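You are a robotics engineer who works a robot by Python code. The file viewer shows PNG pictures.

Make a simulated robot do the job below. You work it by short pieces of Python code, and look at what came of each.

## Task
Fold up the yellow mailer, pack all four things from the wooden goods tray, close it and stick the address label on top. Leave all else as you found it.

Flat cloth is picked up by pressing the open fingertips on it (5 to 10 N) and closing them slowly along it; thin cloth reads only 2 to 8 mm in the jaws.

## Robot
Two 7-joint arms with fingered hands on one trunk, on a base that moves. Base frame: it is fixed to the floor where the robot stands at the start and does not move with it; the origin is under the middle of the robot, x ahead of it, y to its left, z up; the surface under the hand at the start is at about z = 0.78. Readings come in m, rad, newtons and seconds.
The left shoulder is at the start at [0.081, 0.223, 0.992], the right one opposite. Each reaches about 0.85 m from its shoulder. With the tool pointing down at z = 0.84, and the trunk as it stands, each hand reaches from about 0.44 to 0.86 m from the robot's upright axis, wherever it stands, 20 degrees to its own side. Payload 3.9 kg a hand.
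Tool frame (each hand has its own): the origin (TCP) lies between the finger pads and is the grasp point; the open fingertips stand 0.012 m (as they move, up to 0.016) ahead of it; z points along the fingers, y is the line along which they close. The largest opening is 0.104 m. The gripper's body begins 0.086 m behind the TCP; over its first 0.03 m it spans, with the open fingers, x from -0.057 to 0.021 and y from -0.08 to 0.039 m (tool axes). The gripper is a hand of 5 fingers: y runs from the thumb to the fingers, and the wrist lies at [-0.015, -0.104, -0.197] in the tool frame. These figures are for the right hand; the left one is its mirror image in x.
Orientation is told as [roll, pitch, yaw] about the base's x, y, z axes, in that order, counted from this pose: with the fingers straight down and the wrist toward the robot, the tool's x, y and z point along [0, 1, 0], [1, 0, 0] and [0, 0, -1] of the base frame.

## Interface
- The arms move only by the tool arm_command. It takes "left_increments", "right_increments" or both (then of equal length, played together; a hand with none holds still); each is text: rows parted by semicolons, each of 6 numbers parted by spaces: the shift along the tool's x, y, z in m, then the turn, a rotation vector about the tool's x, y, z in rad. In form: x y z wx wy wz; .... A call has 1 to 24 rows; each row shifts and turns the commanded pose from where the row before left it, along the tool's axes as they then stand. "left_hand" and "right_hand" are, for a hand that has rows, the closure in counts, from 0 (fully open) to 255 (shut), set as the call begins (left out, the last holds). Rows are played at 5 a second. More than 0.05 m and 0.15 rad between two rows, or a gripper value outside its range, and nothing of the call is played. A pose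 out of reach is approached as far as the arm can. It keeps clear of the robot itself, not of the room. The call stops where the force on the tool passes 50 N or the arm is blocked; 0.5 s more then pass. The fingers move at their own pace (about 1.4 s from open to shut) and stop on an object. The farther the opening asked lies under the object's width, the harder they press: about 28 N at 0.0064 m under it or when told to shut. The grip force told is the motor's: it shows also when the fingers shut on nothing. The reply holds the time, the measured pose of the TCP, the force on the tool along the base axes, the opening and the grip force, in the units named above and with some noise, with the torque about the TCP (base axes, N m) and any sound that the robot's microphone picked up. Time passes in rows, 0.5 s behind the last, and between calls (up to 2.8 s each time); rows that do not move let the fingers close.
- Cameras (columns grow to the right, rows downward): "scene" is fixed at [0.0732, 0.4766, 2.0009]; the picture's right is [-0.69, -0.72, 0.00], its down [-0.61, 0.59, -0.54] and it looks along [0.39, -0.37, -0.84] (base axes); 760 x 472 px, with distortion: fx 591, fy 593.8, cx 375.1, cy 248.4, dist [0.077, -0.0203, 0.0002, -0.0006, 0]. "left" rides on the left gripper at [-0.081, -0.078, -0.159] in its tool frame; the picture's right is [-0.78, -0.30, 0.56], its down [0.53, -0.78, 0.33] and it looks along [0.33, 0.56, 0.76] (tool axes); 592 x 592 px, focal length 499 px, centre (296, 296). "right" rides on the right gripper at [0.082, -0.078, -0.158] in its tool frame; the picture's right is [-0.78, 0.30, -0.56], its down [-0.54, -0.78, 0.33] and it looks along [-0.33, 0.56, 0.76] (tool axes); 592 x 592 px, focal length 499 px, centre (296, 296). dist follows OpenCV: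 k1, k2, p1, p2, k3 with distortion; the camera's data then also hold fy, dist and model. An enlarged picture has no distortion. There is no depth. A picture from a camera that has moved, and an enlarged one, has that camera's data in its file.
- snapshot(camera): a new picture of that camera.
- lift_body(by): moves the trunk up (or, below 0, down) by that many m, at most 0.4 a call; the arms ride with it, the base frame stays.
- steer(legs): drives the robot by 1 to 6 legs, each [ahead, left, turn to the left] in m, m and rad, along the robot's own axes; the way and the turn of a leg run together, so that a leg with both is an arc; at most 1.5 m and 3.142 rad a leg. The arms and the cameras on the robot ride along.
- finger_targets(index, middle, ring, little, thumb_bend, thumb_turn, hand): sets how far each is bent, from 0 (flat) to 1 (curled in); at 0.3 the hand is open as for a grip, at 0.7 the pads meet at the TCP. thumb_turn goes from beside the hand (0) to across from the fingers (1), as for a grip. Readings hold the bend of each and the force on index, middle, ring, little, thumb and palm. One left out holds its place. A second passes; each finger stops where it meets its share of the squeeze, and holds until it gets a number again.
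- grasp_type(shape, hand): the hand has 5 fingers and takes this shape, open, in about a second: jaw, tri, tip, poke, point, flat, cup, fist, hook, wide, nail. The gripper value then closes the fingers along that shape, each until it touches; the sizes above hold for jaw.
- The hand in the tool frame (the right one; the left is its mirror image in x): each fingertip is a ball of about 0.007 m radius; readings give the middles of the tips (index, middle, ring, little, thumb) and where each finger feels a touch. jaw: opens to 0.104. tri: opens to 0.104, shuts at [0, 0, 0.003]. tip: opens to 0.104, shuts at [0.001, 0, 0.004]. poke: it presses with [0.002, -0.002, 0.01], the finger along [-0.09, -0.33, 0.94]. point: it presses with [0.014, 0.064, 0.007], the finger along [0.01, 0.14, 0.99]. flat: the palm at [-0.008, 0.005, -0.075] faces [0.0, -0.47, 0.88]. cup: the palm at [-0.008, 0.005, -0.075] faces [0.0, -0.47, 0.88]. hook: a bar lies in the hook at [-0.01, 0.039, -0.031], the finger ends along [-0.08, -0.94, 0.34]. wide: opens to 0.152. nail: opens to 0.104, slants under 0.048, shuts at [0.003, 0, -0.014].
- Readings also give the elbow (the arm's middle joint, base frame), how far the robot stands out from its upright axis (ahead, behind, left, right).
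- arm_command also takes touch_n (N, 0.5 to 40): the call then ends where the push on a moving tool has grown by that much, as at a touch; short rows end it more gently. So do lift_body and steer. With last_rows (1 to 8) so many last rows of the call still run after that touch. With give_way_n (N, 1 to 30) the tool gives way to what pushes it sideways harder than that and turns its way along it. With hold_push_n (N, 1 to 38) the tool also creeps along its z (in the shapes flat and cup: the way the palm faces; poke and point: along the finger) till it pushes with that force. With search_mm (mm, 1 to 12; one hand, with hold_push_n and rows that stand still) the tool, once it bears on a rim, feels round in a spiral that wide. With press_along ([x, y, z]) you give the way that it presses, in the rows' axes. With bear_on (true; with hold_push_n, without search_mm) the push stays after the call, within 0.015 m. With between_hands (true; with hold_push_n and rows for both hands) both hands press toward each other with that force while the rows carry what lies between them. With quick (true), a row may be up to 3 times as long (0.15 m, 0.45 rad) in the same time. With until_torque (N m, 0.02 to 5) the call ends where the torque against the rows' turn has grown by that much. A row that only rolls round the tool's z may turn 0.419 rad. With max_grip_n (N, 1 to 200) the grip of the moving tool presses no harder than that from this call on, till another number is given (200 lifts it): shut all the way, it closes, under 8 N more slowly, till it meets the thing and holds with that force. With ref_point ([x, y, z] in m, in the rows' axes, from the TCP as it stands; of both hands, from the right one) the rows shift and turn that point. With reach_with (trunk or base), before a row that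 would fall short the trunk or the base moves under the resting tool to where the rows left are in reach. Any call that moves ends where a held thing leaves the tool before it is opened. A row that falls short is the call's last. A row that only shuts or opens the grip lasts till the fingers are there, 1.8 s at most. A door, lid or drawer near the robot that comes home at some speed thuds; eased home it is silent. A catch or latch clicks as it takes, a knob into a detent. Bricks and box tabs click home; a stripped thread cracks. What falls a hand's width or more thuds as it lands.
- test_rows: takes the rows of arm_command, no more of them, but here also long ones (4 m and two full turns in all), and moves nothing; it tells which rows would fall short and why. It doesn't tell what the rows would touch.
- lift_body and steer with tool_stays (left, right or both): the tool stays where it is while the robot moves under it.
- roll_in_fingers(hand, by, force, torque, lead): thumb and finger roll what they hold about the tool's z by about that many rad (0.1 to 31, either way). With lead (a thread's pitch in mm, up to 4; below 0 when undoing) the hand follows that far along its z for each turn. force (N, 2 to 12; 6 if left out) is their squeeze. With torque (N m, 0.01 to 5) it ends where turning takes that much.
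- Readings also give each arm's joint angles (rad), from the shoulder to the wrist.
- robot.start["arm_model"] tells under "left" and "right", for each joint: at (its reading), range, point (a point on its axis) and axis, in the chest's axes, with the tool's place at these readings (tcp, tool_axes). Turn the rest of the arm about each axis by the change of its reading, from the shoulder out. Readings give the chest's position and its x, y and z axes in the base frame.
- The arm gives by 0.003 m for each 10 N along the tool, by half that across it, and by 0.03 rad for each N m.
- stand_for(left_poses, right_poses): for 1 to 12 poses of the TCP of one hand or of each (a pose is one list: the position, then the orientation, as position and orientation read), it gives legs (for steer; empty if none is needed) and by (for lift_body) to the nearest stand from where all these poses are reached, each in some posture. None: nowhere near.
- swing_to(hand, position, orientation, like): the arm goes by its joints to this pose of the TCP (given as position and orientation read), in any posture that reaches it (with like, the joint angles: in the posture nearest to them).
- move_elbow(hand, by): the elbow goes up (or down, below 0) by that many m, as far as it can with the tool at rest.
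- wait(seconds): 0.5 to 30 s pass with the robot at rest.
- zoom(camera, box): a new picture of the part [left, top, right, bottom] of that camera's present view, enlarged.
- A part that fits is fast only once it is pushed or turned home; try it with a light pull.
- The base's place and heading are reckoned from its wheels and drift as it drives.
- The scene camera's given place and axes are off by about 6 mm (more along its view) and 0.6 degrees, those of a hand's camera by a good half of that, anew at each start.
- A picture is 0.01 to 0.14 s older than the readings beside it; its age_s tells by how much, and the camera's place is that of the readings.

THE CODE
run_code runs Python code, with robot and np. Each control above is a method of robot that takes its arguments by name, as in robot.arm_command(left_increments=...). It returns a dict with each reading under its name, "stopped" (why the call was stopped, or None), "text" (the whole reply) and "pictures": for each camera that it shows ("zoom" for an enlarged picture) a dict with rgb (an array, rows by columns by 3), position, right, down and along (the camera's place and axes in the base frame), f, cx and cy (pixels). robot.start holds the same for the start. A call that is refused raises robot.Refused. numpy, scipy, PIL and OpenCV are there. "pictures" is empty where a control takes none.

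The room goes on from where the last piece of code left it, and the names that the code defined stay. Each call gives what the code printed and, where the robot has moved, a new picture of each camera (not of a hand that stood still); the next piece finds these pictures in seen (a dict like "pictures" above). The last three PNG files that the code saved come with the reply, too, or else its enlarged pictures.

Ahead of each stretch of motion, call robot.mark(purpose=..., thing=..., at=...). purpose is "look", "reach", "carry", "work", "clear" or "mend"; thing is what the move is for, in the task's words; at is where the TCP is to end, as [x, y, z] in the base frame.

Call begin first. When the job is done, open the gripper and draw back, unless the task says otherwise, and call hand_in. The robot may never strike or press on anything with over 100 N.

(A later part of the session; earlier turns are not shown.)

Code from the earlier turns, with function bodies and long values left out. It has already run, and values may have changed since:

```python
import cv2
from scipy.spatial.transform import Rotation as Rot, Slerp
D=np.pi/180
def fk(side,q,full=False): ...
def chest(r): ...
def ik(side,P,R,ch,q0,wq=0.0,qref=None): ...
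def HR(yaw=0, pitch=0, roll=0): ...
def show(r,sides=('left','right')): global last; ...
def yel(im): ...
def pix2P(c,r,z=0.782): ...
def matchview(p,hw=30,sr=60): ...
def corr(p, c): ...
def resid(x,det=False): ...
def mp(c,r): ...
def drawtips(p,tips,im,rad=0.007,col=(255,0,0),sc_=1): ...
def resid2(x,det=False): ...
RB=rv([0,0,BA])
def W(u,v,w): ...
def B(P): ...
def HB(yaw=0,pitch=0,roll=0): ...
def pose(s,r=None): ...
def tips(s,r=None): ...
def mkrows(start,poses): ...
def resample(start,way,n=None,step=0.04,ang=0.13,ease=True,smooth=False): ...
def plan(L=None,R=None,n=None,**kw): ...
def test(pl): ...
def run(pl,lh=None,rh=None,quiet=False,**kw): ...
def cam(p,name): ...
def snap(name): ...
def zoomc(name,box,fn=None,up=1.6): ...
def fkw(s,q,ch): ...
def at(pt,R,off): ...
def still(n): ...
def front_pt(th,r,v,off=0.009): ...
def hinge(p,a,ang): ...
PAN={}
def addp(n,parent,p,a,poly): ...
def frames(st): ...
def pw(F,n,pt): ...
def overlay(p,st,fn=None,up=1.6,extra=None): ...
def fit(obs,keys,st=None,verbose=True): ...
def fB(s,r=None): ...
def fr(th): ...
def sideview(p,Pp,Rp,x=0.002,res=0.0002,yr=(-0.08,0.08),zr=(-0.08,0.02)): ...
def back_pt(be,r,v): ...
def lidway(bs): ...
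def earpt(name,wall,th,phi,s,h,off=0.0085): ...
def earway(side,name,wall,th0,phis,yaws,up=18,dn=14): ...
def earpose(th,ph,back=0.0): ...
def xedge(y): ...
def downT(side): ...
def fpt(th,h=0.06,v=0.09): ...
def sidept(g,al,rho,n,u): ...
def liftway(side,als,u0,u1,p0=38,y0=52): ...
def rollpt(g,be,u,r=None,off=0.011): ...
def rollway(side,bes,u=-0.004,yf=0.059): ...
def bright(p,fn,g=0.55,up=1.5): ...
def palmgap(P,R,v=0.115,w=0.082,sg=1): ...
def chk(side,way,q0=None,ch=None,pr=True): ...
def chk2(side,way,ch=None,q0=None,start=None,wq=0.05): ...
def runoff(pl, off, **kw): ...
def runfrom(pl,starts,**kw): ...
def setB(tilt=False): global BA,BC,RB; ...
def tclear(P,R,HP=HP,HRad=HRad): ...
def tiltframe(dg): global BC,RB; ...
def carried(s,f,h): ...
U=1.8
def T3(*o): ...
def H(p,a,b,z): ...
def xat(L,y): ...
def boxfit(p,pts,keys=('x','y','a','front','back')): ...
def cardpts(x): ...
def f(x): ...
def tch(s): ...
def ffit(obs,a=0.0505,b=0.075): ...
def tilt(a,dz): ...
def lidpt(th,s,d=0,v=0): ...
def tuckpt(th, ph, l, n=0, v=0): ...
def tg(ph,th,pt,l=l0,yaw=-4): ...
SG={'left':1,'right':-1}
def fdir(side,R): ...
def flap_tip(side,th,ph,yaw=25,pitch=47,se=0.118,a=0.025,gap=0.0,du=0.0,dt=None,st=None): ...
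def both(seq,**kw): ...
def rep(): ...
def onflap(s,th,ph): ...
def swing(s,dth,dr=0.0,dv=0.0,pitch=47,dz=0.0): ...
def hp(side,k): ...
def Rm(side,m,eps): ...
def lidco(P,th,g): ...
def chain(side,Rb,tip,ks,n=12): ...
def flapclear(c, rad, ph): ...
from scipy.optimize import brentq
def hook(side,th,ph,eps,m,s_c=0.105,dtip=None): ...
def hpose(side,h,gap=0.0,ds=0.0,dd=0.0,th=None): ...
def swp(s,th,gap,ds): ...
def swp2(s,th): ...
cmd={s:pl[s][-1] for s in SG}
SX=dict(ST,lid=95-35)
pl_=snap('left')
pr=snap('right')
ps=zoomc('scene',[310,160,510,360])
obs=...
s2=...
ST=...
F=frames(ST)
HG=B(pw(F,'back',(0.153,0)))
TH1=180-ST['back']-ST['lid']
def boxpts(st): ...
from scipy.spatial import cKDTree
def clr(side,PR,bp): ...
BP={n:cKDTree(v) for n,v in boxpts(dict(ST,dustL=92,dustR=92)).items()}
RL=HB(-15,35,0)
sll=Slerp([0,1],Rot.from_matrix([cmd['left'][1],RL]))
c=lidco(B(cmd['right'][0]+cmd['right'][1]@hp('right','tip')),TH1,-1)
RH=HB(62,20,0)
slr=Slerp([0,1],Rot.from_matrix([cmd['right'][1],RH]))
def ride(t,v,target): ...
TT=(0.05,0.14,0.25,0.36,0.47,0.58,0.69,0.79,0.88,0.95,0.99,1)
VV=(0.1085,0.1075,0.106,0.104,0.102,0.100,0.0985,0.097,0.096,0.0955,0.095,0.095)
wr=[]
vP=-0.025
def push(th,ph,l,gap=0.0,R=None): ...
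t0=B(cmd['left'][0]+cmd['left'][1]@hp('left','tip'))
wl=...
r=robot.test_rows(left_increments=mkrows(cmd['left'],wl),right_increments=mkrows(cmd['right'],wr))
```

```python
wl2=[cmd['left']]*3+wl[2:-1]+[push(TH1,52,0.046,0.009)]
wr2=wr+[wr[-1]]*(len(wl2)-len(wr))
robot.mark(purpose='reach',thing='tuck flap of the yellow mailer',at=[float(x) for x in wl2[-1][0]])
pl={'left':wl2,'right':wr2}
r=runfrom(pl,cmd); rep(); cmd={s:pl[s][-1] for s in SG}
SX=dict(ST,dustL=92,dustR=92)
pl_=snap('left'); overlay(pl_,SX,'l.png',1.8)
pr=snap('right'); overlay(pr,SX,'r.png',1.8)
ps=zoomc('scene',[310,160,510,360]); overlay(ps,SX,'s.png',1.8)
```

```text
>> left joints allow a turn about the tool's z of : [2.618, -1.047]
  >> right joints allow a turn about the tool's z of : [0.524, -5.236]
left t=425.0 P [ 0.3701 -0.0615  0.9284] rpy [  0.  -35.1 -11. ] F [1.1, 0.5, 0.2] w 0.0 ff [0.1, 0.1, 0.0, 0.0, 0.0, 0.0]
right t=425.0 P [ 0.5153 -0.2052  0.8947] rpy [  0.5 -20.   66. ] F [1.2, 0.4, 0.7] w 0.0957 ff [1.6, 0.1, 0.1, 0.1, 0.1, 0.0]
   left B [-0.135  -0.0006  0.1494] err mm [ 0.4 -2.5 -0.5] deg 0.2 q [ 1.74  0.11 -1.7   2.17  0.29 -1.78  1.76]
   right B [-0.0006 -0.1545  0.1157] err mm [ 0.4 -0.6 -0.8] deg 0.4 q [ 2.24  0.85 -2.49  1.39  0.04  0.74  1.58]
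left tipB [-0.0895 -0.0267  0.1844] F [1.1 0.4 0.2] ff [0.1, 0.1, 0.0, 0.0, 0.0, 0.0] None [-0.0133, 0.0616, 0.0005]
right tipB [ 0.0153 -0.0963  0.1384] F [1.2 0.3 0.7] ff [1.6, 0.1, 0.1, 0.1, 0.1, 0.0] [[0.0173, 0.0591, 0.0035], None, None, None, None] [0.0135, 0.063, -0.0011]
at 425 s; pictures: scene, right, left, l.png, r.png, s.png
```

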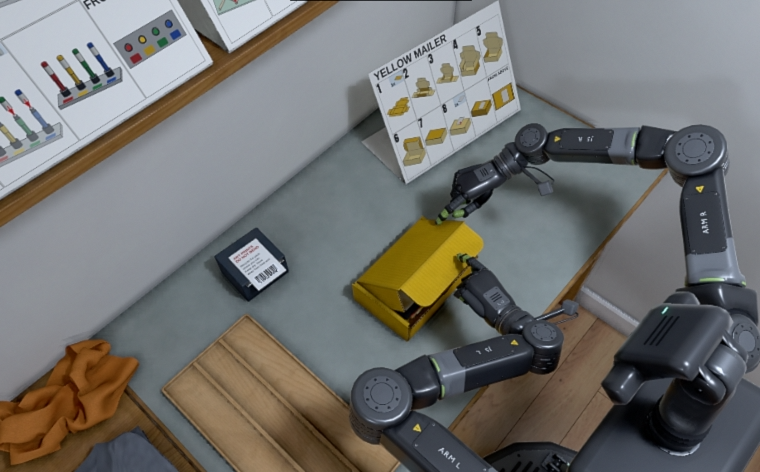

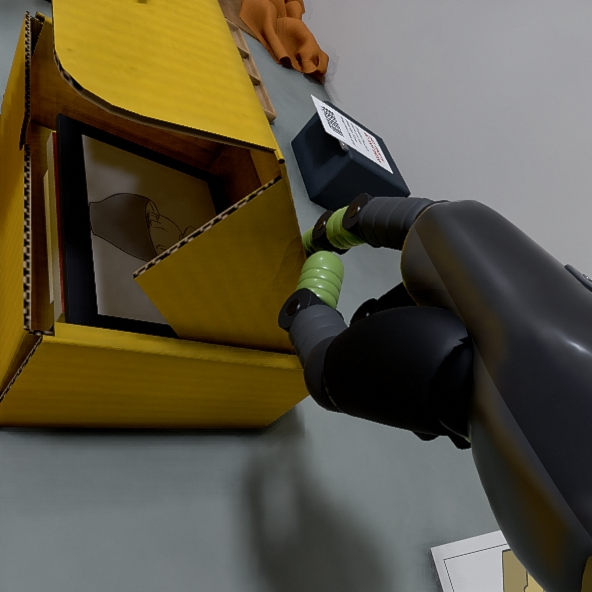

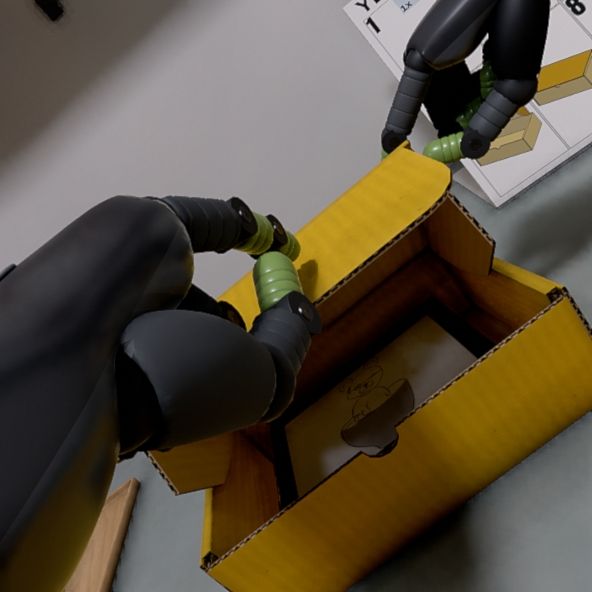

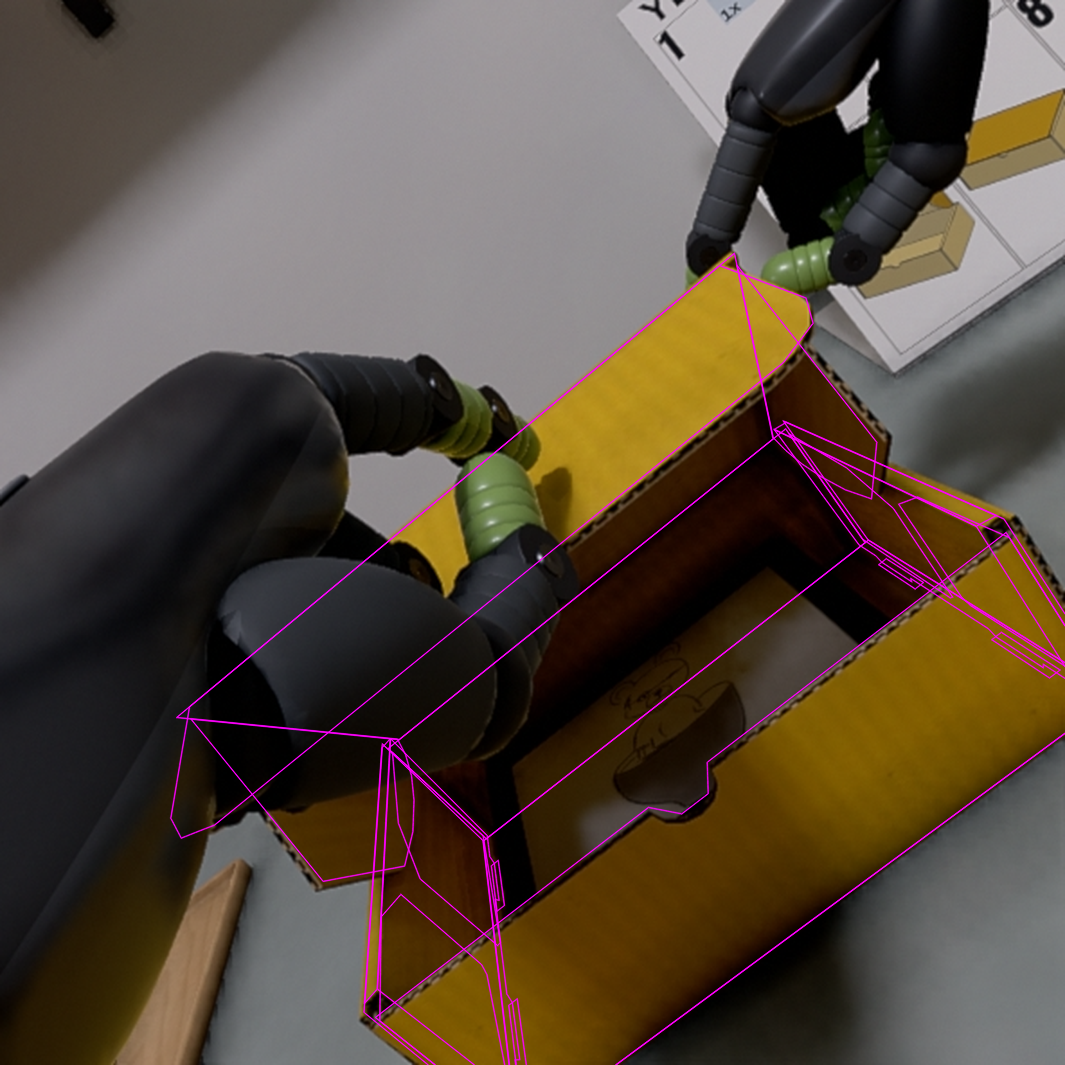

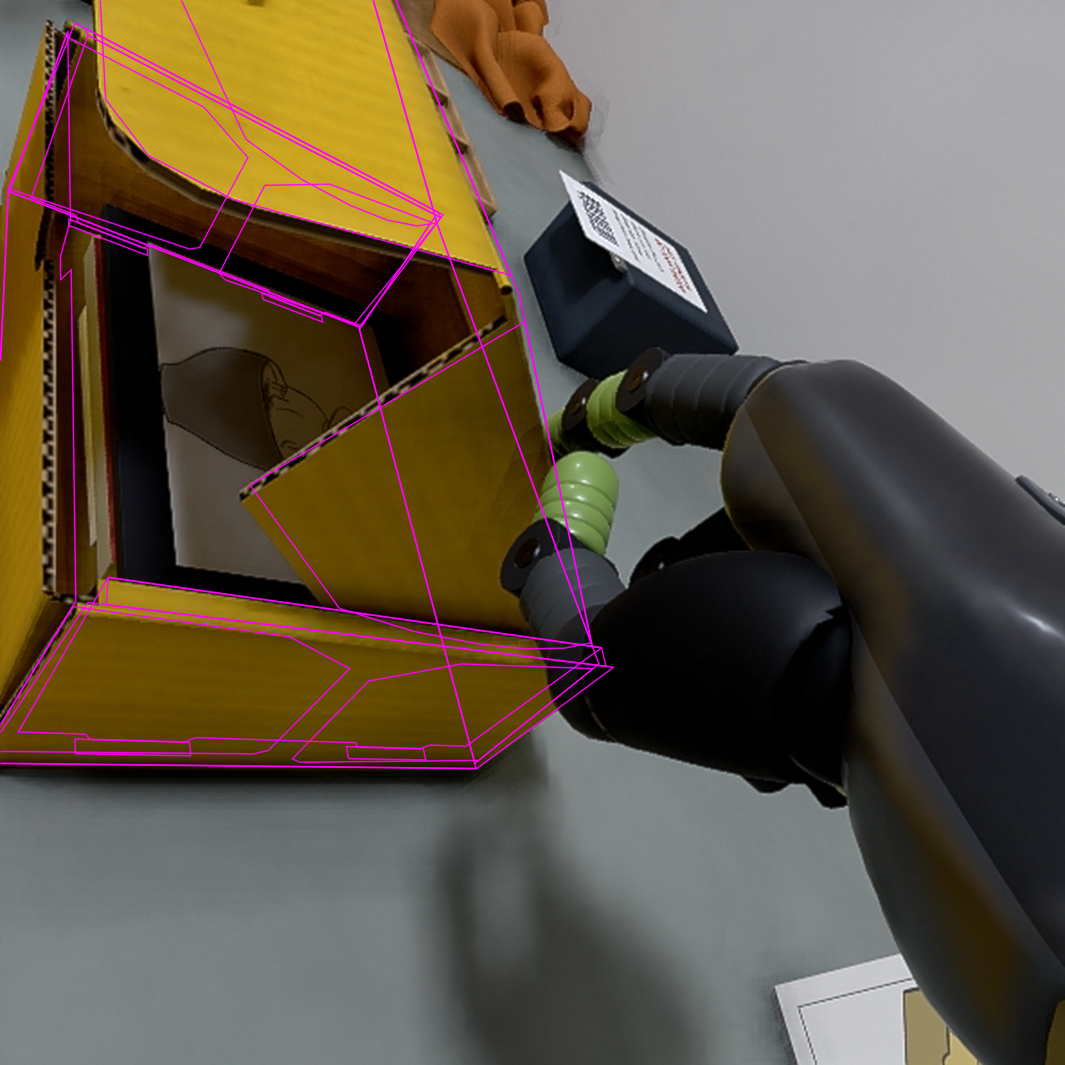

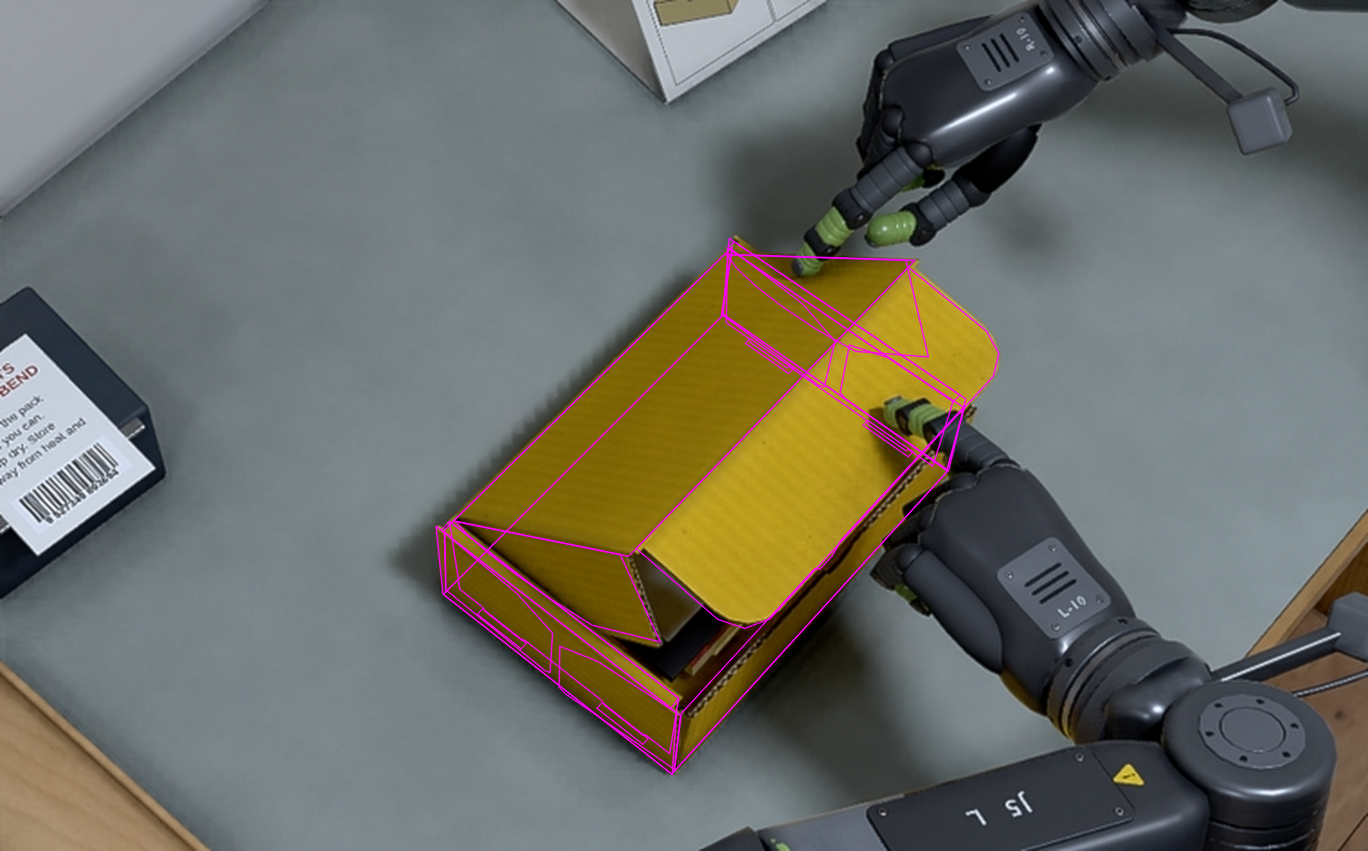

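```python
pr_lab=pr
obs=[(pr,'lid',(0.3077,-0.111),(508/U,287/U)),(pr,'dustR',(0.2784,-0.174),(243/U,495/U)),(pr,'front',(-0.152,-0.118,0.0),(45/U,597/U)),(pr,'front',(-0.152,0.118,0.0),(47/U,23/U)),(pr,'sideR',(-0.0803,-0.195,0.0),(76/U,606/U)),(pr,'sideR',(0.0803,-0.1215,0.0),(474/U,772/U)),(pr,'tuck',(0.3755,-0.088),(106/U,112/U)),
(pl_,'lid',(0.3077,-0.111),(735/U,254/U)),(pl_,'dustR',(0.2784,-0.174),(889/U,435/U)),(pl_,'dustL',(0.2784,0.174),(318/U,888/U)),(pl_,'front',(-0.152,0.118,0.0),(374/U,1027/U)),(pl_,'front',(-0.152,-0.118,0.0),(1014/U,532/U)),(pl_,'sideR',(-0.0803,-0.195,0.0),(1017/U,517/U)),(pl_,'sideL',(-0.0803,0.195,0.0),(361/U,1021/U)),
(ps,'lid',(0.153,0.111),(455/1.8,519/1.8)),(ps,'lid',(0.153,-0.111),(726/1.8,250/1.8))]
ST=fit(obs,['x','y','a','lid','dustL','dustR','tuck','back','front'],SX); setB(); F=frames(ST); HG=B(pw(F,'back',(0.153,0))); TH1=180-ST['back']-ST['lid']
cR=lidco(B(cmd['right'][0]+cmd['right'][1]@hp('right','tip')),TH1,-1); print(HG,TH1,cR,lidco(B(tips('right')[0]),TH1,-1),'rim',B(pw(F,'front',(-0.152,0))))
RH=cmd['right'][1]; RL=cmd['left'][1]
def hold(th,ds=0.0,dd=0.0,dv=0.0): return at(lidpt(th,cR[0]+ds,cR[1]+dd,-cR[2]+dv),RH,hp('right','tip'))
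seq=[(TH1,54,0.001),(TH1-0.5,62,0),(TH1-1.5,71,0),(TH1-3,80,0),(TH1-4.5,89,0),(TH1-6,97,0),(TH1-7.5,104,0),(TH1-8.5,108,0)]
pl={'left':[push(th,ph,0.046,g) for th,ph,g in seq],'right':[hold(th) for th,ph,g in seq]}
print('tuck tip',tuckpt(*seq[-1][:2],0.068),'finger',tuckpt(*seq[-1][:2],0.046,0.0095))
robot.mark(purpose='work',thing='tuck flap of the yellow mailer',at=[float(x) for x in push(20,106,0.04)[0]])
r=runfrom(pl,cmd); rep(); cmd={s:pl[s][-1] for s in SG}
SX=dict(ST,lid=ST['lid']+8.5,tuck=108)
pl_=snap('left'); overlay(pl_,SX,'l.png',1.8)
pr=snap('right'); overlay(pr,SX,'r.png',1.8)
ps=zoomc('scene',[310,160,510,360]); overlay(ps,SX,'s.png',1.8)
```

```text
{'x': 0.5021, 'y': -0.0517, 'a': 4.0957, 'lid': 47.8641, 'dustL': 89.3336, 'dustR': 89.2896, 'tuck': 53.2241, 'back': 91.1513, 'front': 87.8303} res mm [ 1.3  1.5  0.9  0.5  0.3  0.4  1.5  0.2 -0.6  0.4  0.1 -0.1 -1.4 -0.2  0.5 -0.4 -0.5  0.2 -0.2 -0.3  0.4  0.9  1.4  1.4 -0.5  0.  -0.2 -0.2 -0.4  0.5 -0.3  2.1]
[ 0.0785 -0.      0.0745] 40.98458092317125 [ 0.0877 -0.0076  0.0945] [ 0.0876 -0.0086  0.0958] rim [-0.0827 -0.      0.0734]
tuck tip [-0.069   0.      0.0917] finger [-0.0727  0.      0.1154]
  >> left joints allow a turn about the tool's z of : [2.443, -1.047]
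  >> right joints allow a turn about the tool's z of : [0.524, -5.236]
left t=427.2 P [ 0.3837 -0.0591  0.8583] rpy [ -0.1 -35.4 -11.1] F [-2.0, -0.9, 1.0] w 0.0962 ff [3.1, 0.1, 0.0, 0.1, 0.0, 0.1]
right t=427.2 P [ 0.5075 -0.2055  0.8837] rpy [  0.1 -19.8  66.2] F [0.9, -0.1, 0.3] w 0.0957 ff [0.7, 0.0, 0.1, 0.0, 0.0, 0.0]
   left B [-0.1186  0.0011  0.0793] err mm [ 0.6 -0.7 -0.2] deg 0.5 q [ 1.64  0.11 -1.86  2.09  0.12 -1.7   1.84]
   right B [-0.0055 -0.1538  0.1047] err mm [ 1.2 -0.2 -2.1] deg 0.2 q [ 2.15  0.94 -2.31  1.44 -0.18  0.72  1.71]
left tipB [-0.0739 -0.0259  0.1138] F [-2.1 -0.8  1. ] ff [3.1, 0.1, 0.0, 0.1, 0.0, 0.1] [[-0.0107, 0.0682, 0.0057], None, None, None, None] [-0.0143, 0.0609, 0.001]
right tipB [ 0.0094 -0.0958  0.126 ] F [ 0.9 -0.2  0.3] ff [0.7, 0.0, 0.1, 0.0, 0.0, 0.0] [[0.0164, 0.058, 0.0059], None, None, None, None] [0.0139, 0.062, -0.0003]
at 427 s; pictures: scene, right, left, l.png, r.png, s.png
```

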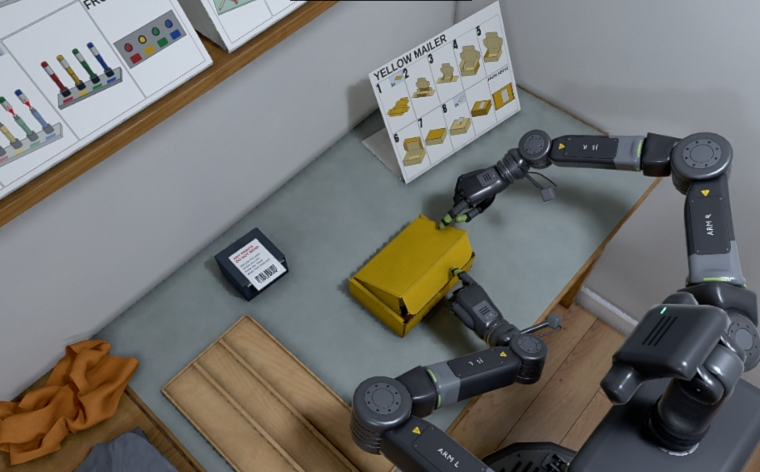

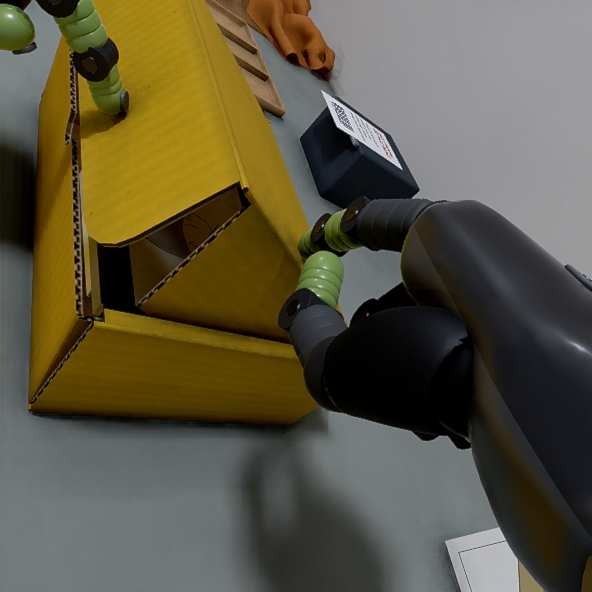

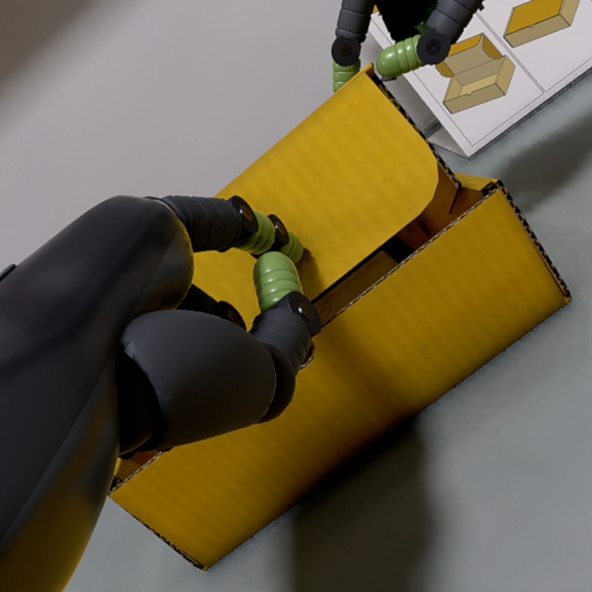

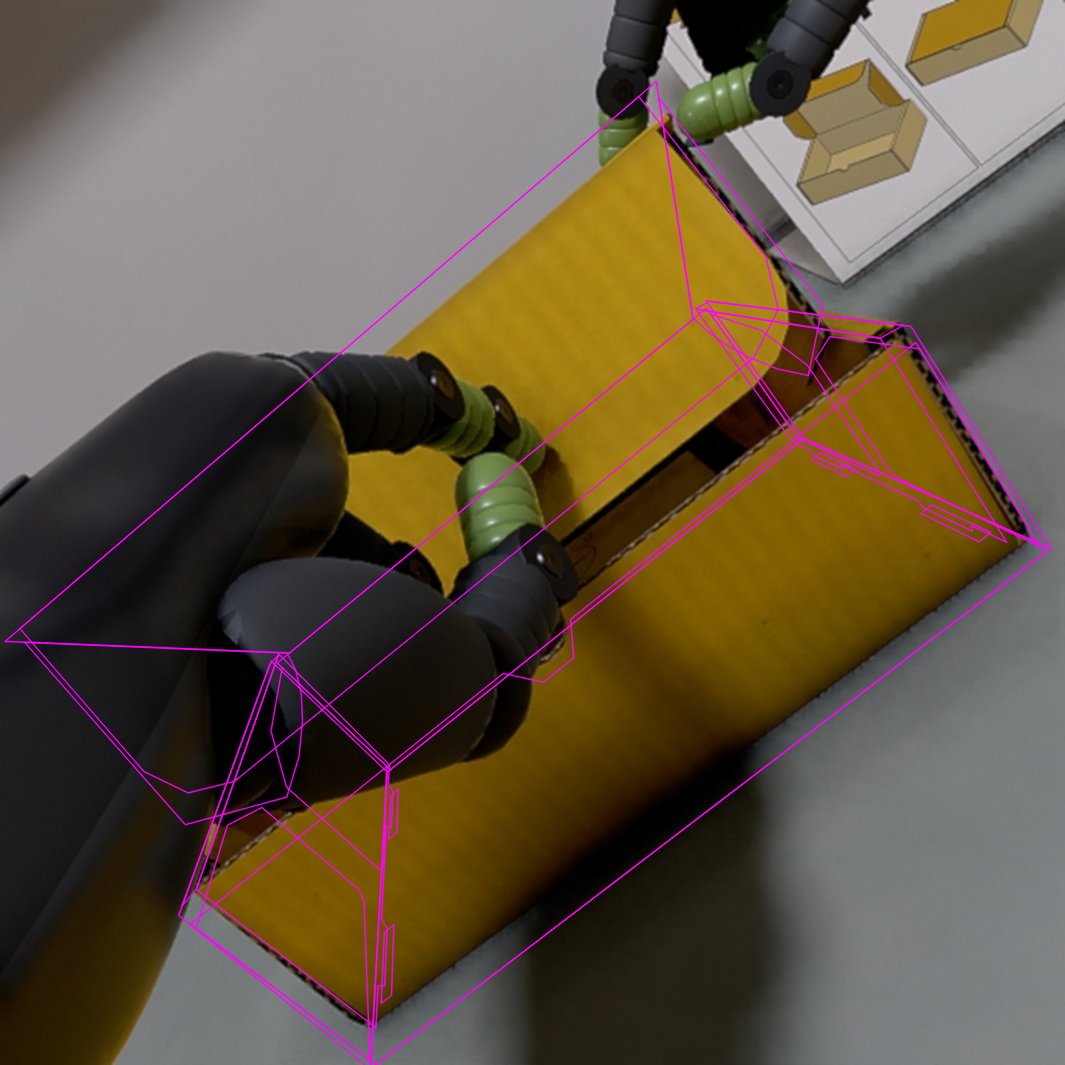

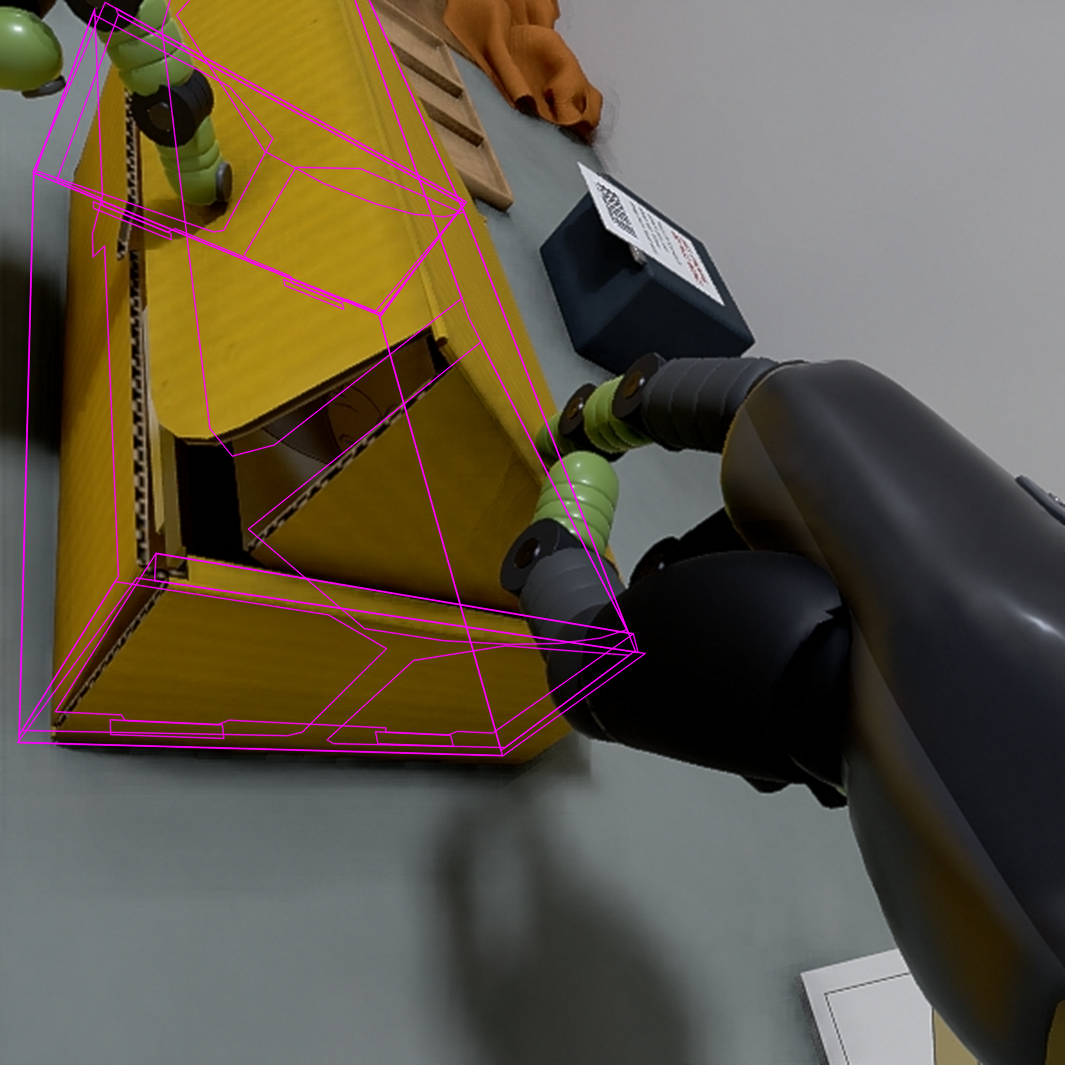

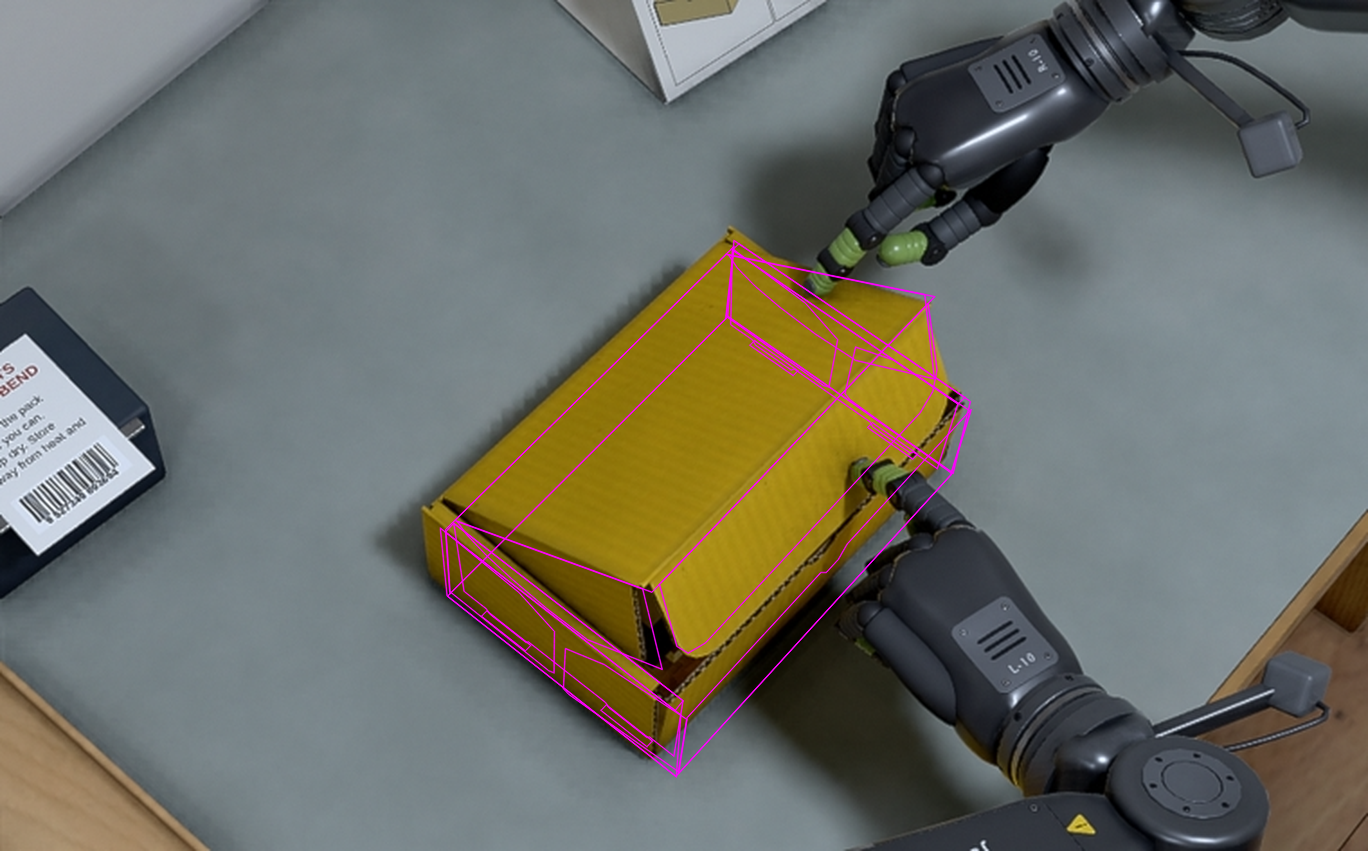

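```python
obs=[(pr,'lid',(0.3077,-0.111),(441/U,342/U)),(pr,'dustR',(0.2784,-0.174),(246/U,549/U)),(pr,'front',(-0.152,-0.118,0.0),(139/U,572/U)),(pr,'sideR',(-0.0803,-0.195,0.0),(166/U,584/U)),(pr,'sideR',(0.0803,-0.1215,0.0),(519/U,765/U)),(pr,'sideR',(-0.0803,-0.1215,0.0),(52/U,738/U)),(pr,'tuck',(0.358,-0.1055),(218/U,439/U)),
(pl_,'lid',(0.3077,-0.111),(667/U,116/U)),(pl_,'dustR',(0.2784,-0.174),(826/U,332/U)),(pl_,'front',(-0.152,0.118,0.0),(198/U,890/U)),(pl_,'front',(-0.152,-0.118,0.0),(898/U,338/U)),(pl_,'sideR',(-0.0803,-0.195,0.0),(900/U,323/U)),(pl_,'sideR',(-0.0803,-0.1215,0.0),(1028/U,538/U)),(pl_,'sideL',(-0.0803,0.1215,0.0),(366/U,1025/U)),(pl_,'tuck',(0.3755,-0.088),(757/U,379/U)),
(ps,'lid',(0.153,0.111),(444/1.8,499/1.8)),(ps,'lid',(0.3077,0.111),(643/1.8,588/1.8))]
s2=fit(obs,['x','y','a','lid','dustR','tuck','back','front'],dict(SX,x=0.515,tuck=97,lid=62))
F=frames(s2); Mi=np.linalg.inv(F['floor'])
def inb(P): return (Mi[:3,:3]@P+Mi[:3,3]).round(4)
print('tuck tip',inb(pw(F,'tuck',(0.3755,0))),'rim',inb(pw(F,'front',(-0.152,0.03))),'theta',180-s2['back']-s2['lid'])
overlay(pl_,s2,'l.png',1.8); overlay(pr,s2,'r.png',1.8)
pz=zoomc('right',[40,150,240,350]); bright(pz,'z1.png',0.6,1.8)
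```

```text
{'x': 0.5134, 'y': -0.0524, 'a': 1.9298, 'lid': 57.0241, 'dustR': 89.6963, 'tuck': 93.846, 'back': 93.6185, 'front': 87.6295} res mm [ 0.3 -0.1 -0.2 -0.7  0.7  0.1  0.6 -0.5  1.4  1.4 -0.9  0.4  0.6  0.1  1.  -1.7  0.5 -0.3 -0.   0.6  0.1  1.8 -1.   0.4  0.9 -0.1 -1.3  0.9  3.4 -0.6 -0.7  1.1 -2.7
  1. ]
tuck tip [-0.0886  0.      0.089 ] rim [-0.083   0.03    0.0734] theta 29.35735581745265
at 427 s; pictures: l.png, r.png, z1.png
```

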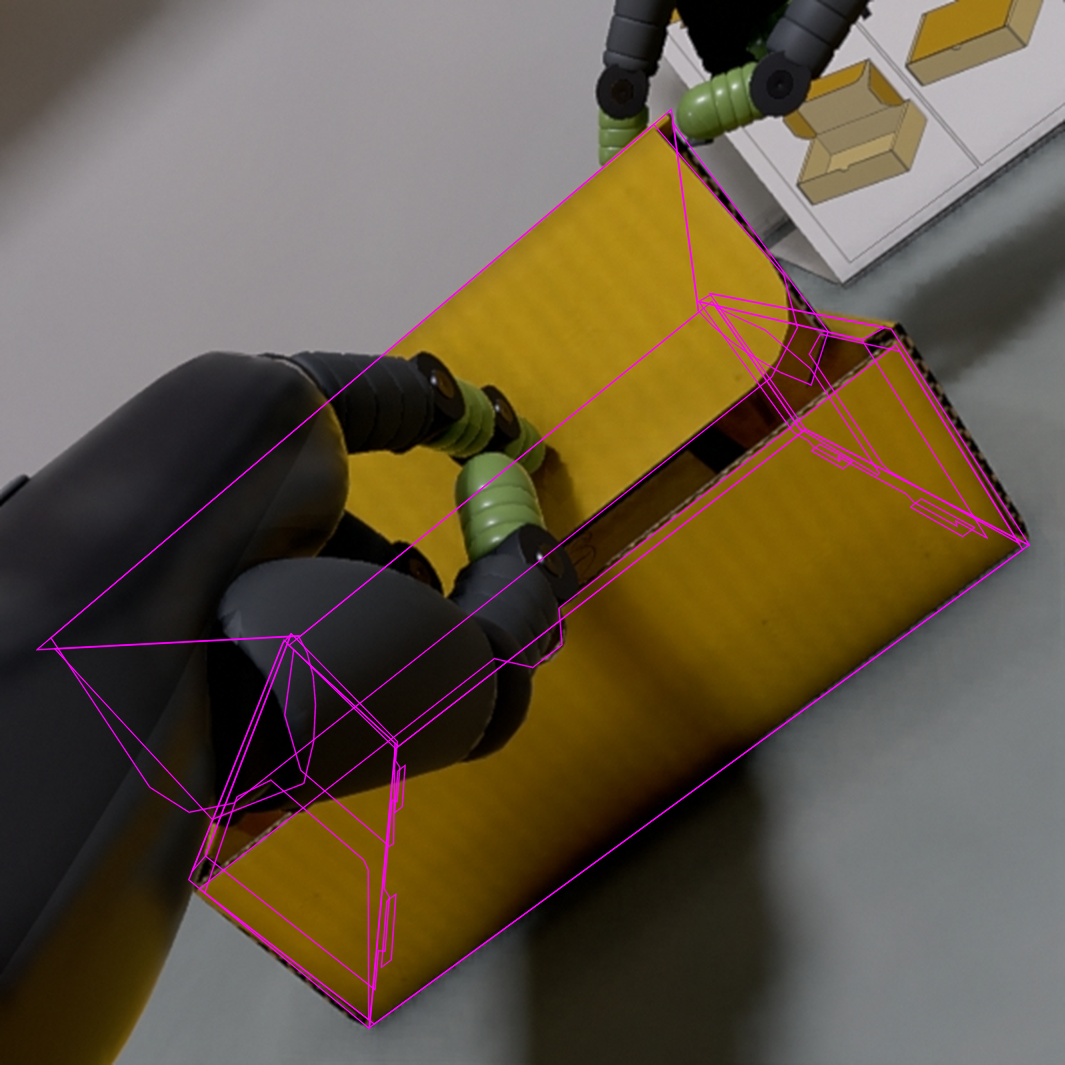

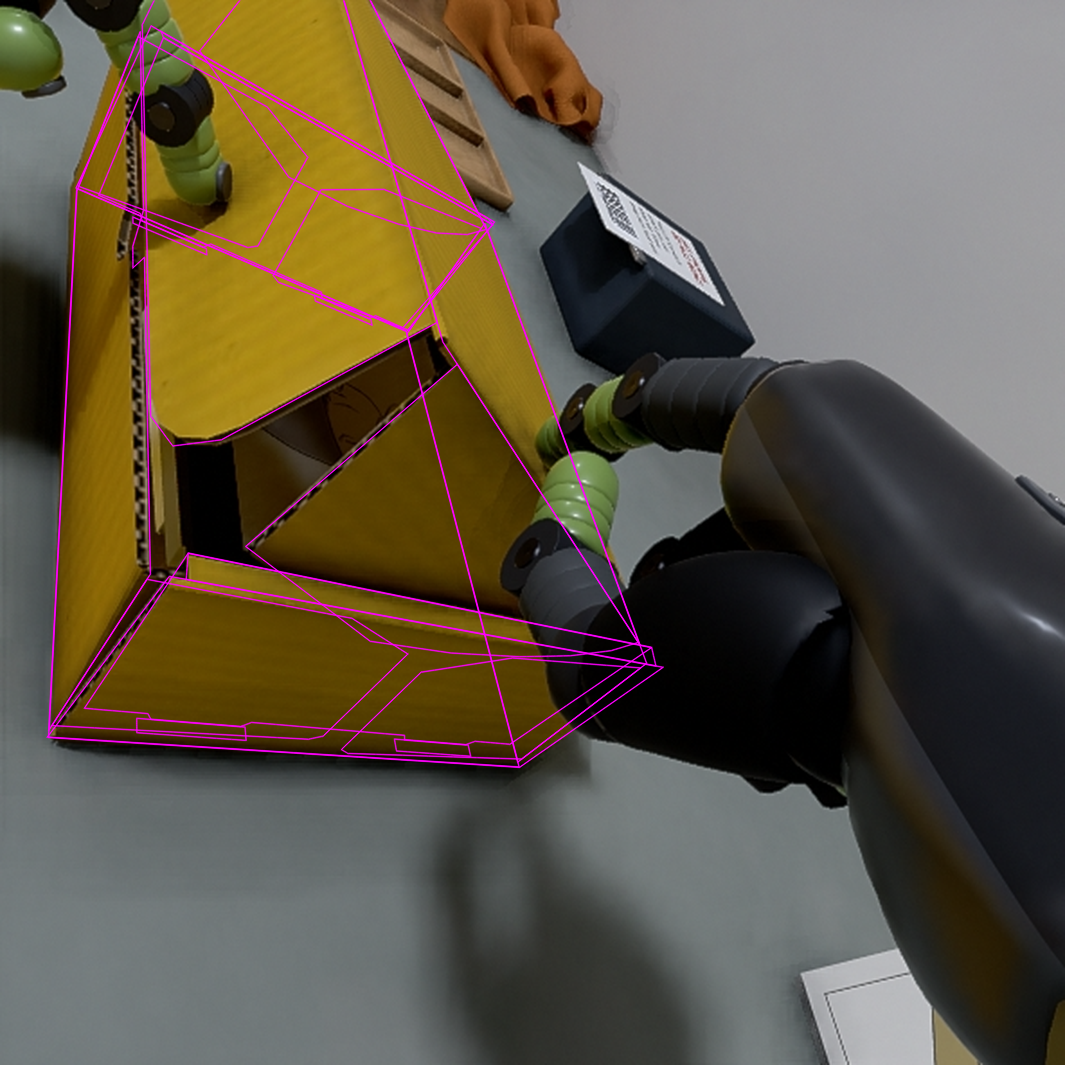

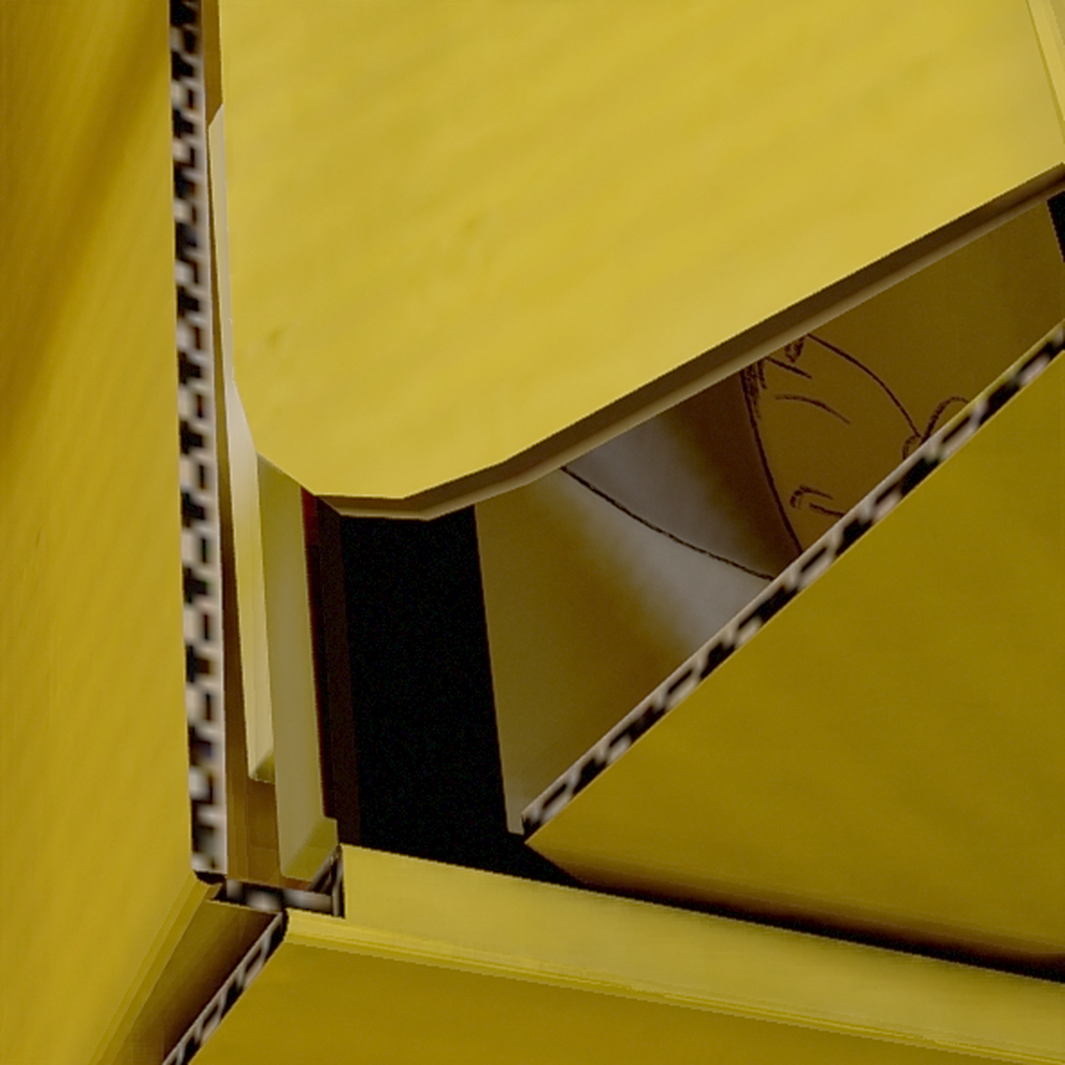

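```python
ST=s2; setB(); F=frames(ST); HG=B(pw(F,'back',(0.153,0))); TH1=180-ST['back']-ST['lid']
print({s:B(tips(s)[0]) for s in SG})
def sh(s,d): return (cmd[s][0]+RB@np.array(d),cmd[s][1])
pl={'left':[sh('left',np.array([0.0145,-0.005,0.0055])*t) for t in (0.12,0.34,0.58,0.82,1)],'right':[sh('right',np.array([-0.002,0,0.0])*t) for t in (0.3,0.6,0.9,1,1)]}
r=runfrom(pl,cmd); rep(); cmd={s:pl[s][-1] for s in SG}
SX=dict(ST,tuck=108)
pl_=snap('left'); overlay(pl_,SX,'l.png',1.8)
pr=snap('right'); overlay(pr,SX,'r.png',1.8)
```

```text
{'left': array([-0.0841, -0.0276,  0.1138]), 'right': array([ 0.0018, -0.0943,  0.126 ])}
  >> left joints allow a turn about the tool's z of : [2.443, -0.524]
  >> right joints allow a turn about the tool's z of : [0.524, -5.411]
left t=428.7 P [ 0.3969 -0.0626  0.8631] rpy [  0.1 -35.2 -11. ] F [-4.3, 2.1, 1.0] w 0.0962 ff [4.0, 0.1, 0.0, 0.1, 0.0, 0.0]
right t=428.7 P [ 0.5038 -0.2063  0.8866] rpy [ -0.1 -20.   65.9] F [3.6, -0.8, 3.3] w 0.0001 ff [4.0, 0.0, 0.0, 0.0, 0.1, 0.0]
   left B [-0.1167 -0.0063  0.0841] err mm [-0.9  0.3 -0.9] deg 0.3 q [ 1.66  0.11 -1.85  2.05  0.14 -1.66  1.83]
   right B [-0.0147 -0.1535  0.1076] err mm [-0.5 -1.   0.8] deg 0.3 q [ 2.08  0.98 -2.19  1.45 -0.3   0.73  1.79]
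left tipB [-0.07   -0.0293  0.1201] F [-4.2  2.2  1. ] ff [4.0, 0.1, 0.0, 0.1, 0.0, 0.0] [[-0.0098, 0.0697, 0.0049], None, None, None, None] [-0.012, 0.0622, -0.0001]
right tipB [ 0.0004 -0.0935  0.1304] F [ 3.6 -0.9  3.3] ff [4.0, 0.0, 0.0, 0.0, 0.1, 0.0] [[0.0148, 0.0625, 0.0037], None, None, None, None] [0.0128, 0.0647, -0.0007]
at 429 s; pictures: scene, right, left, l.png, r.png
```

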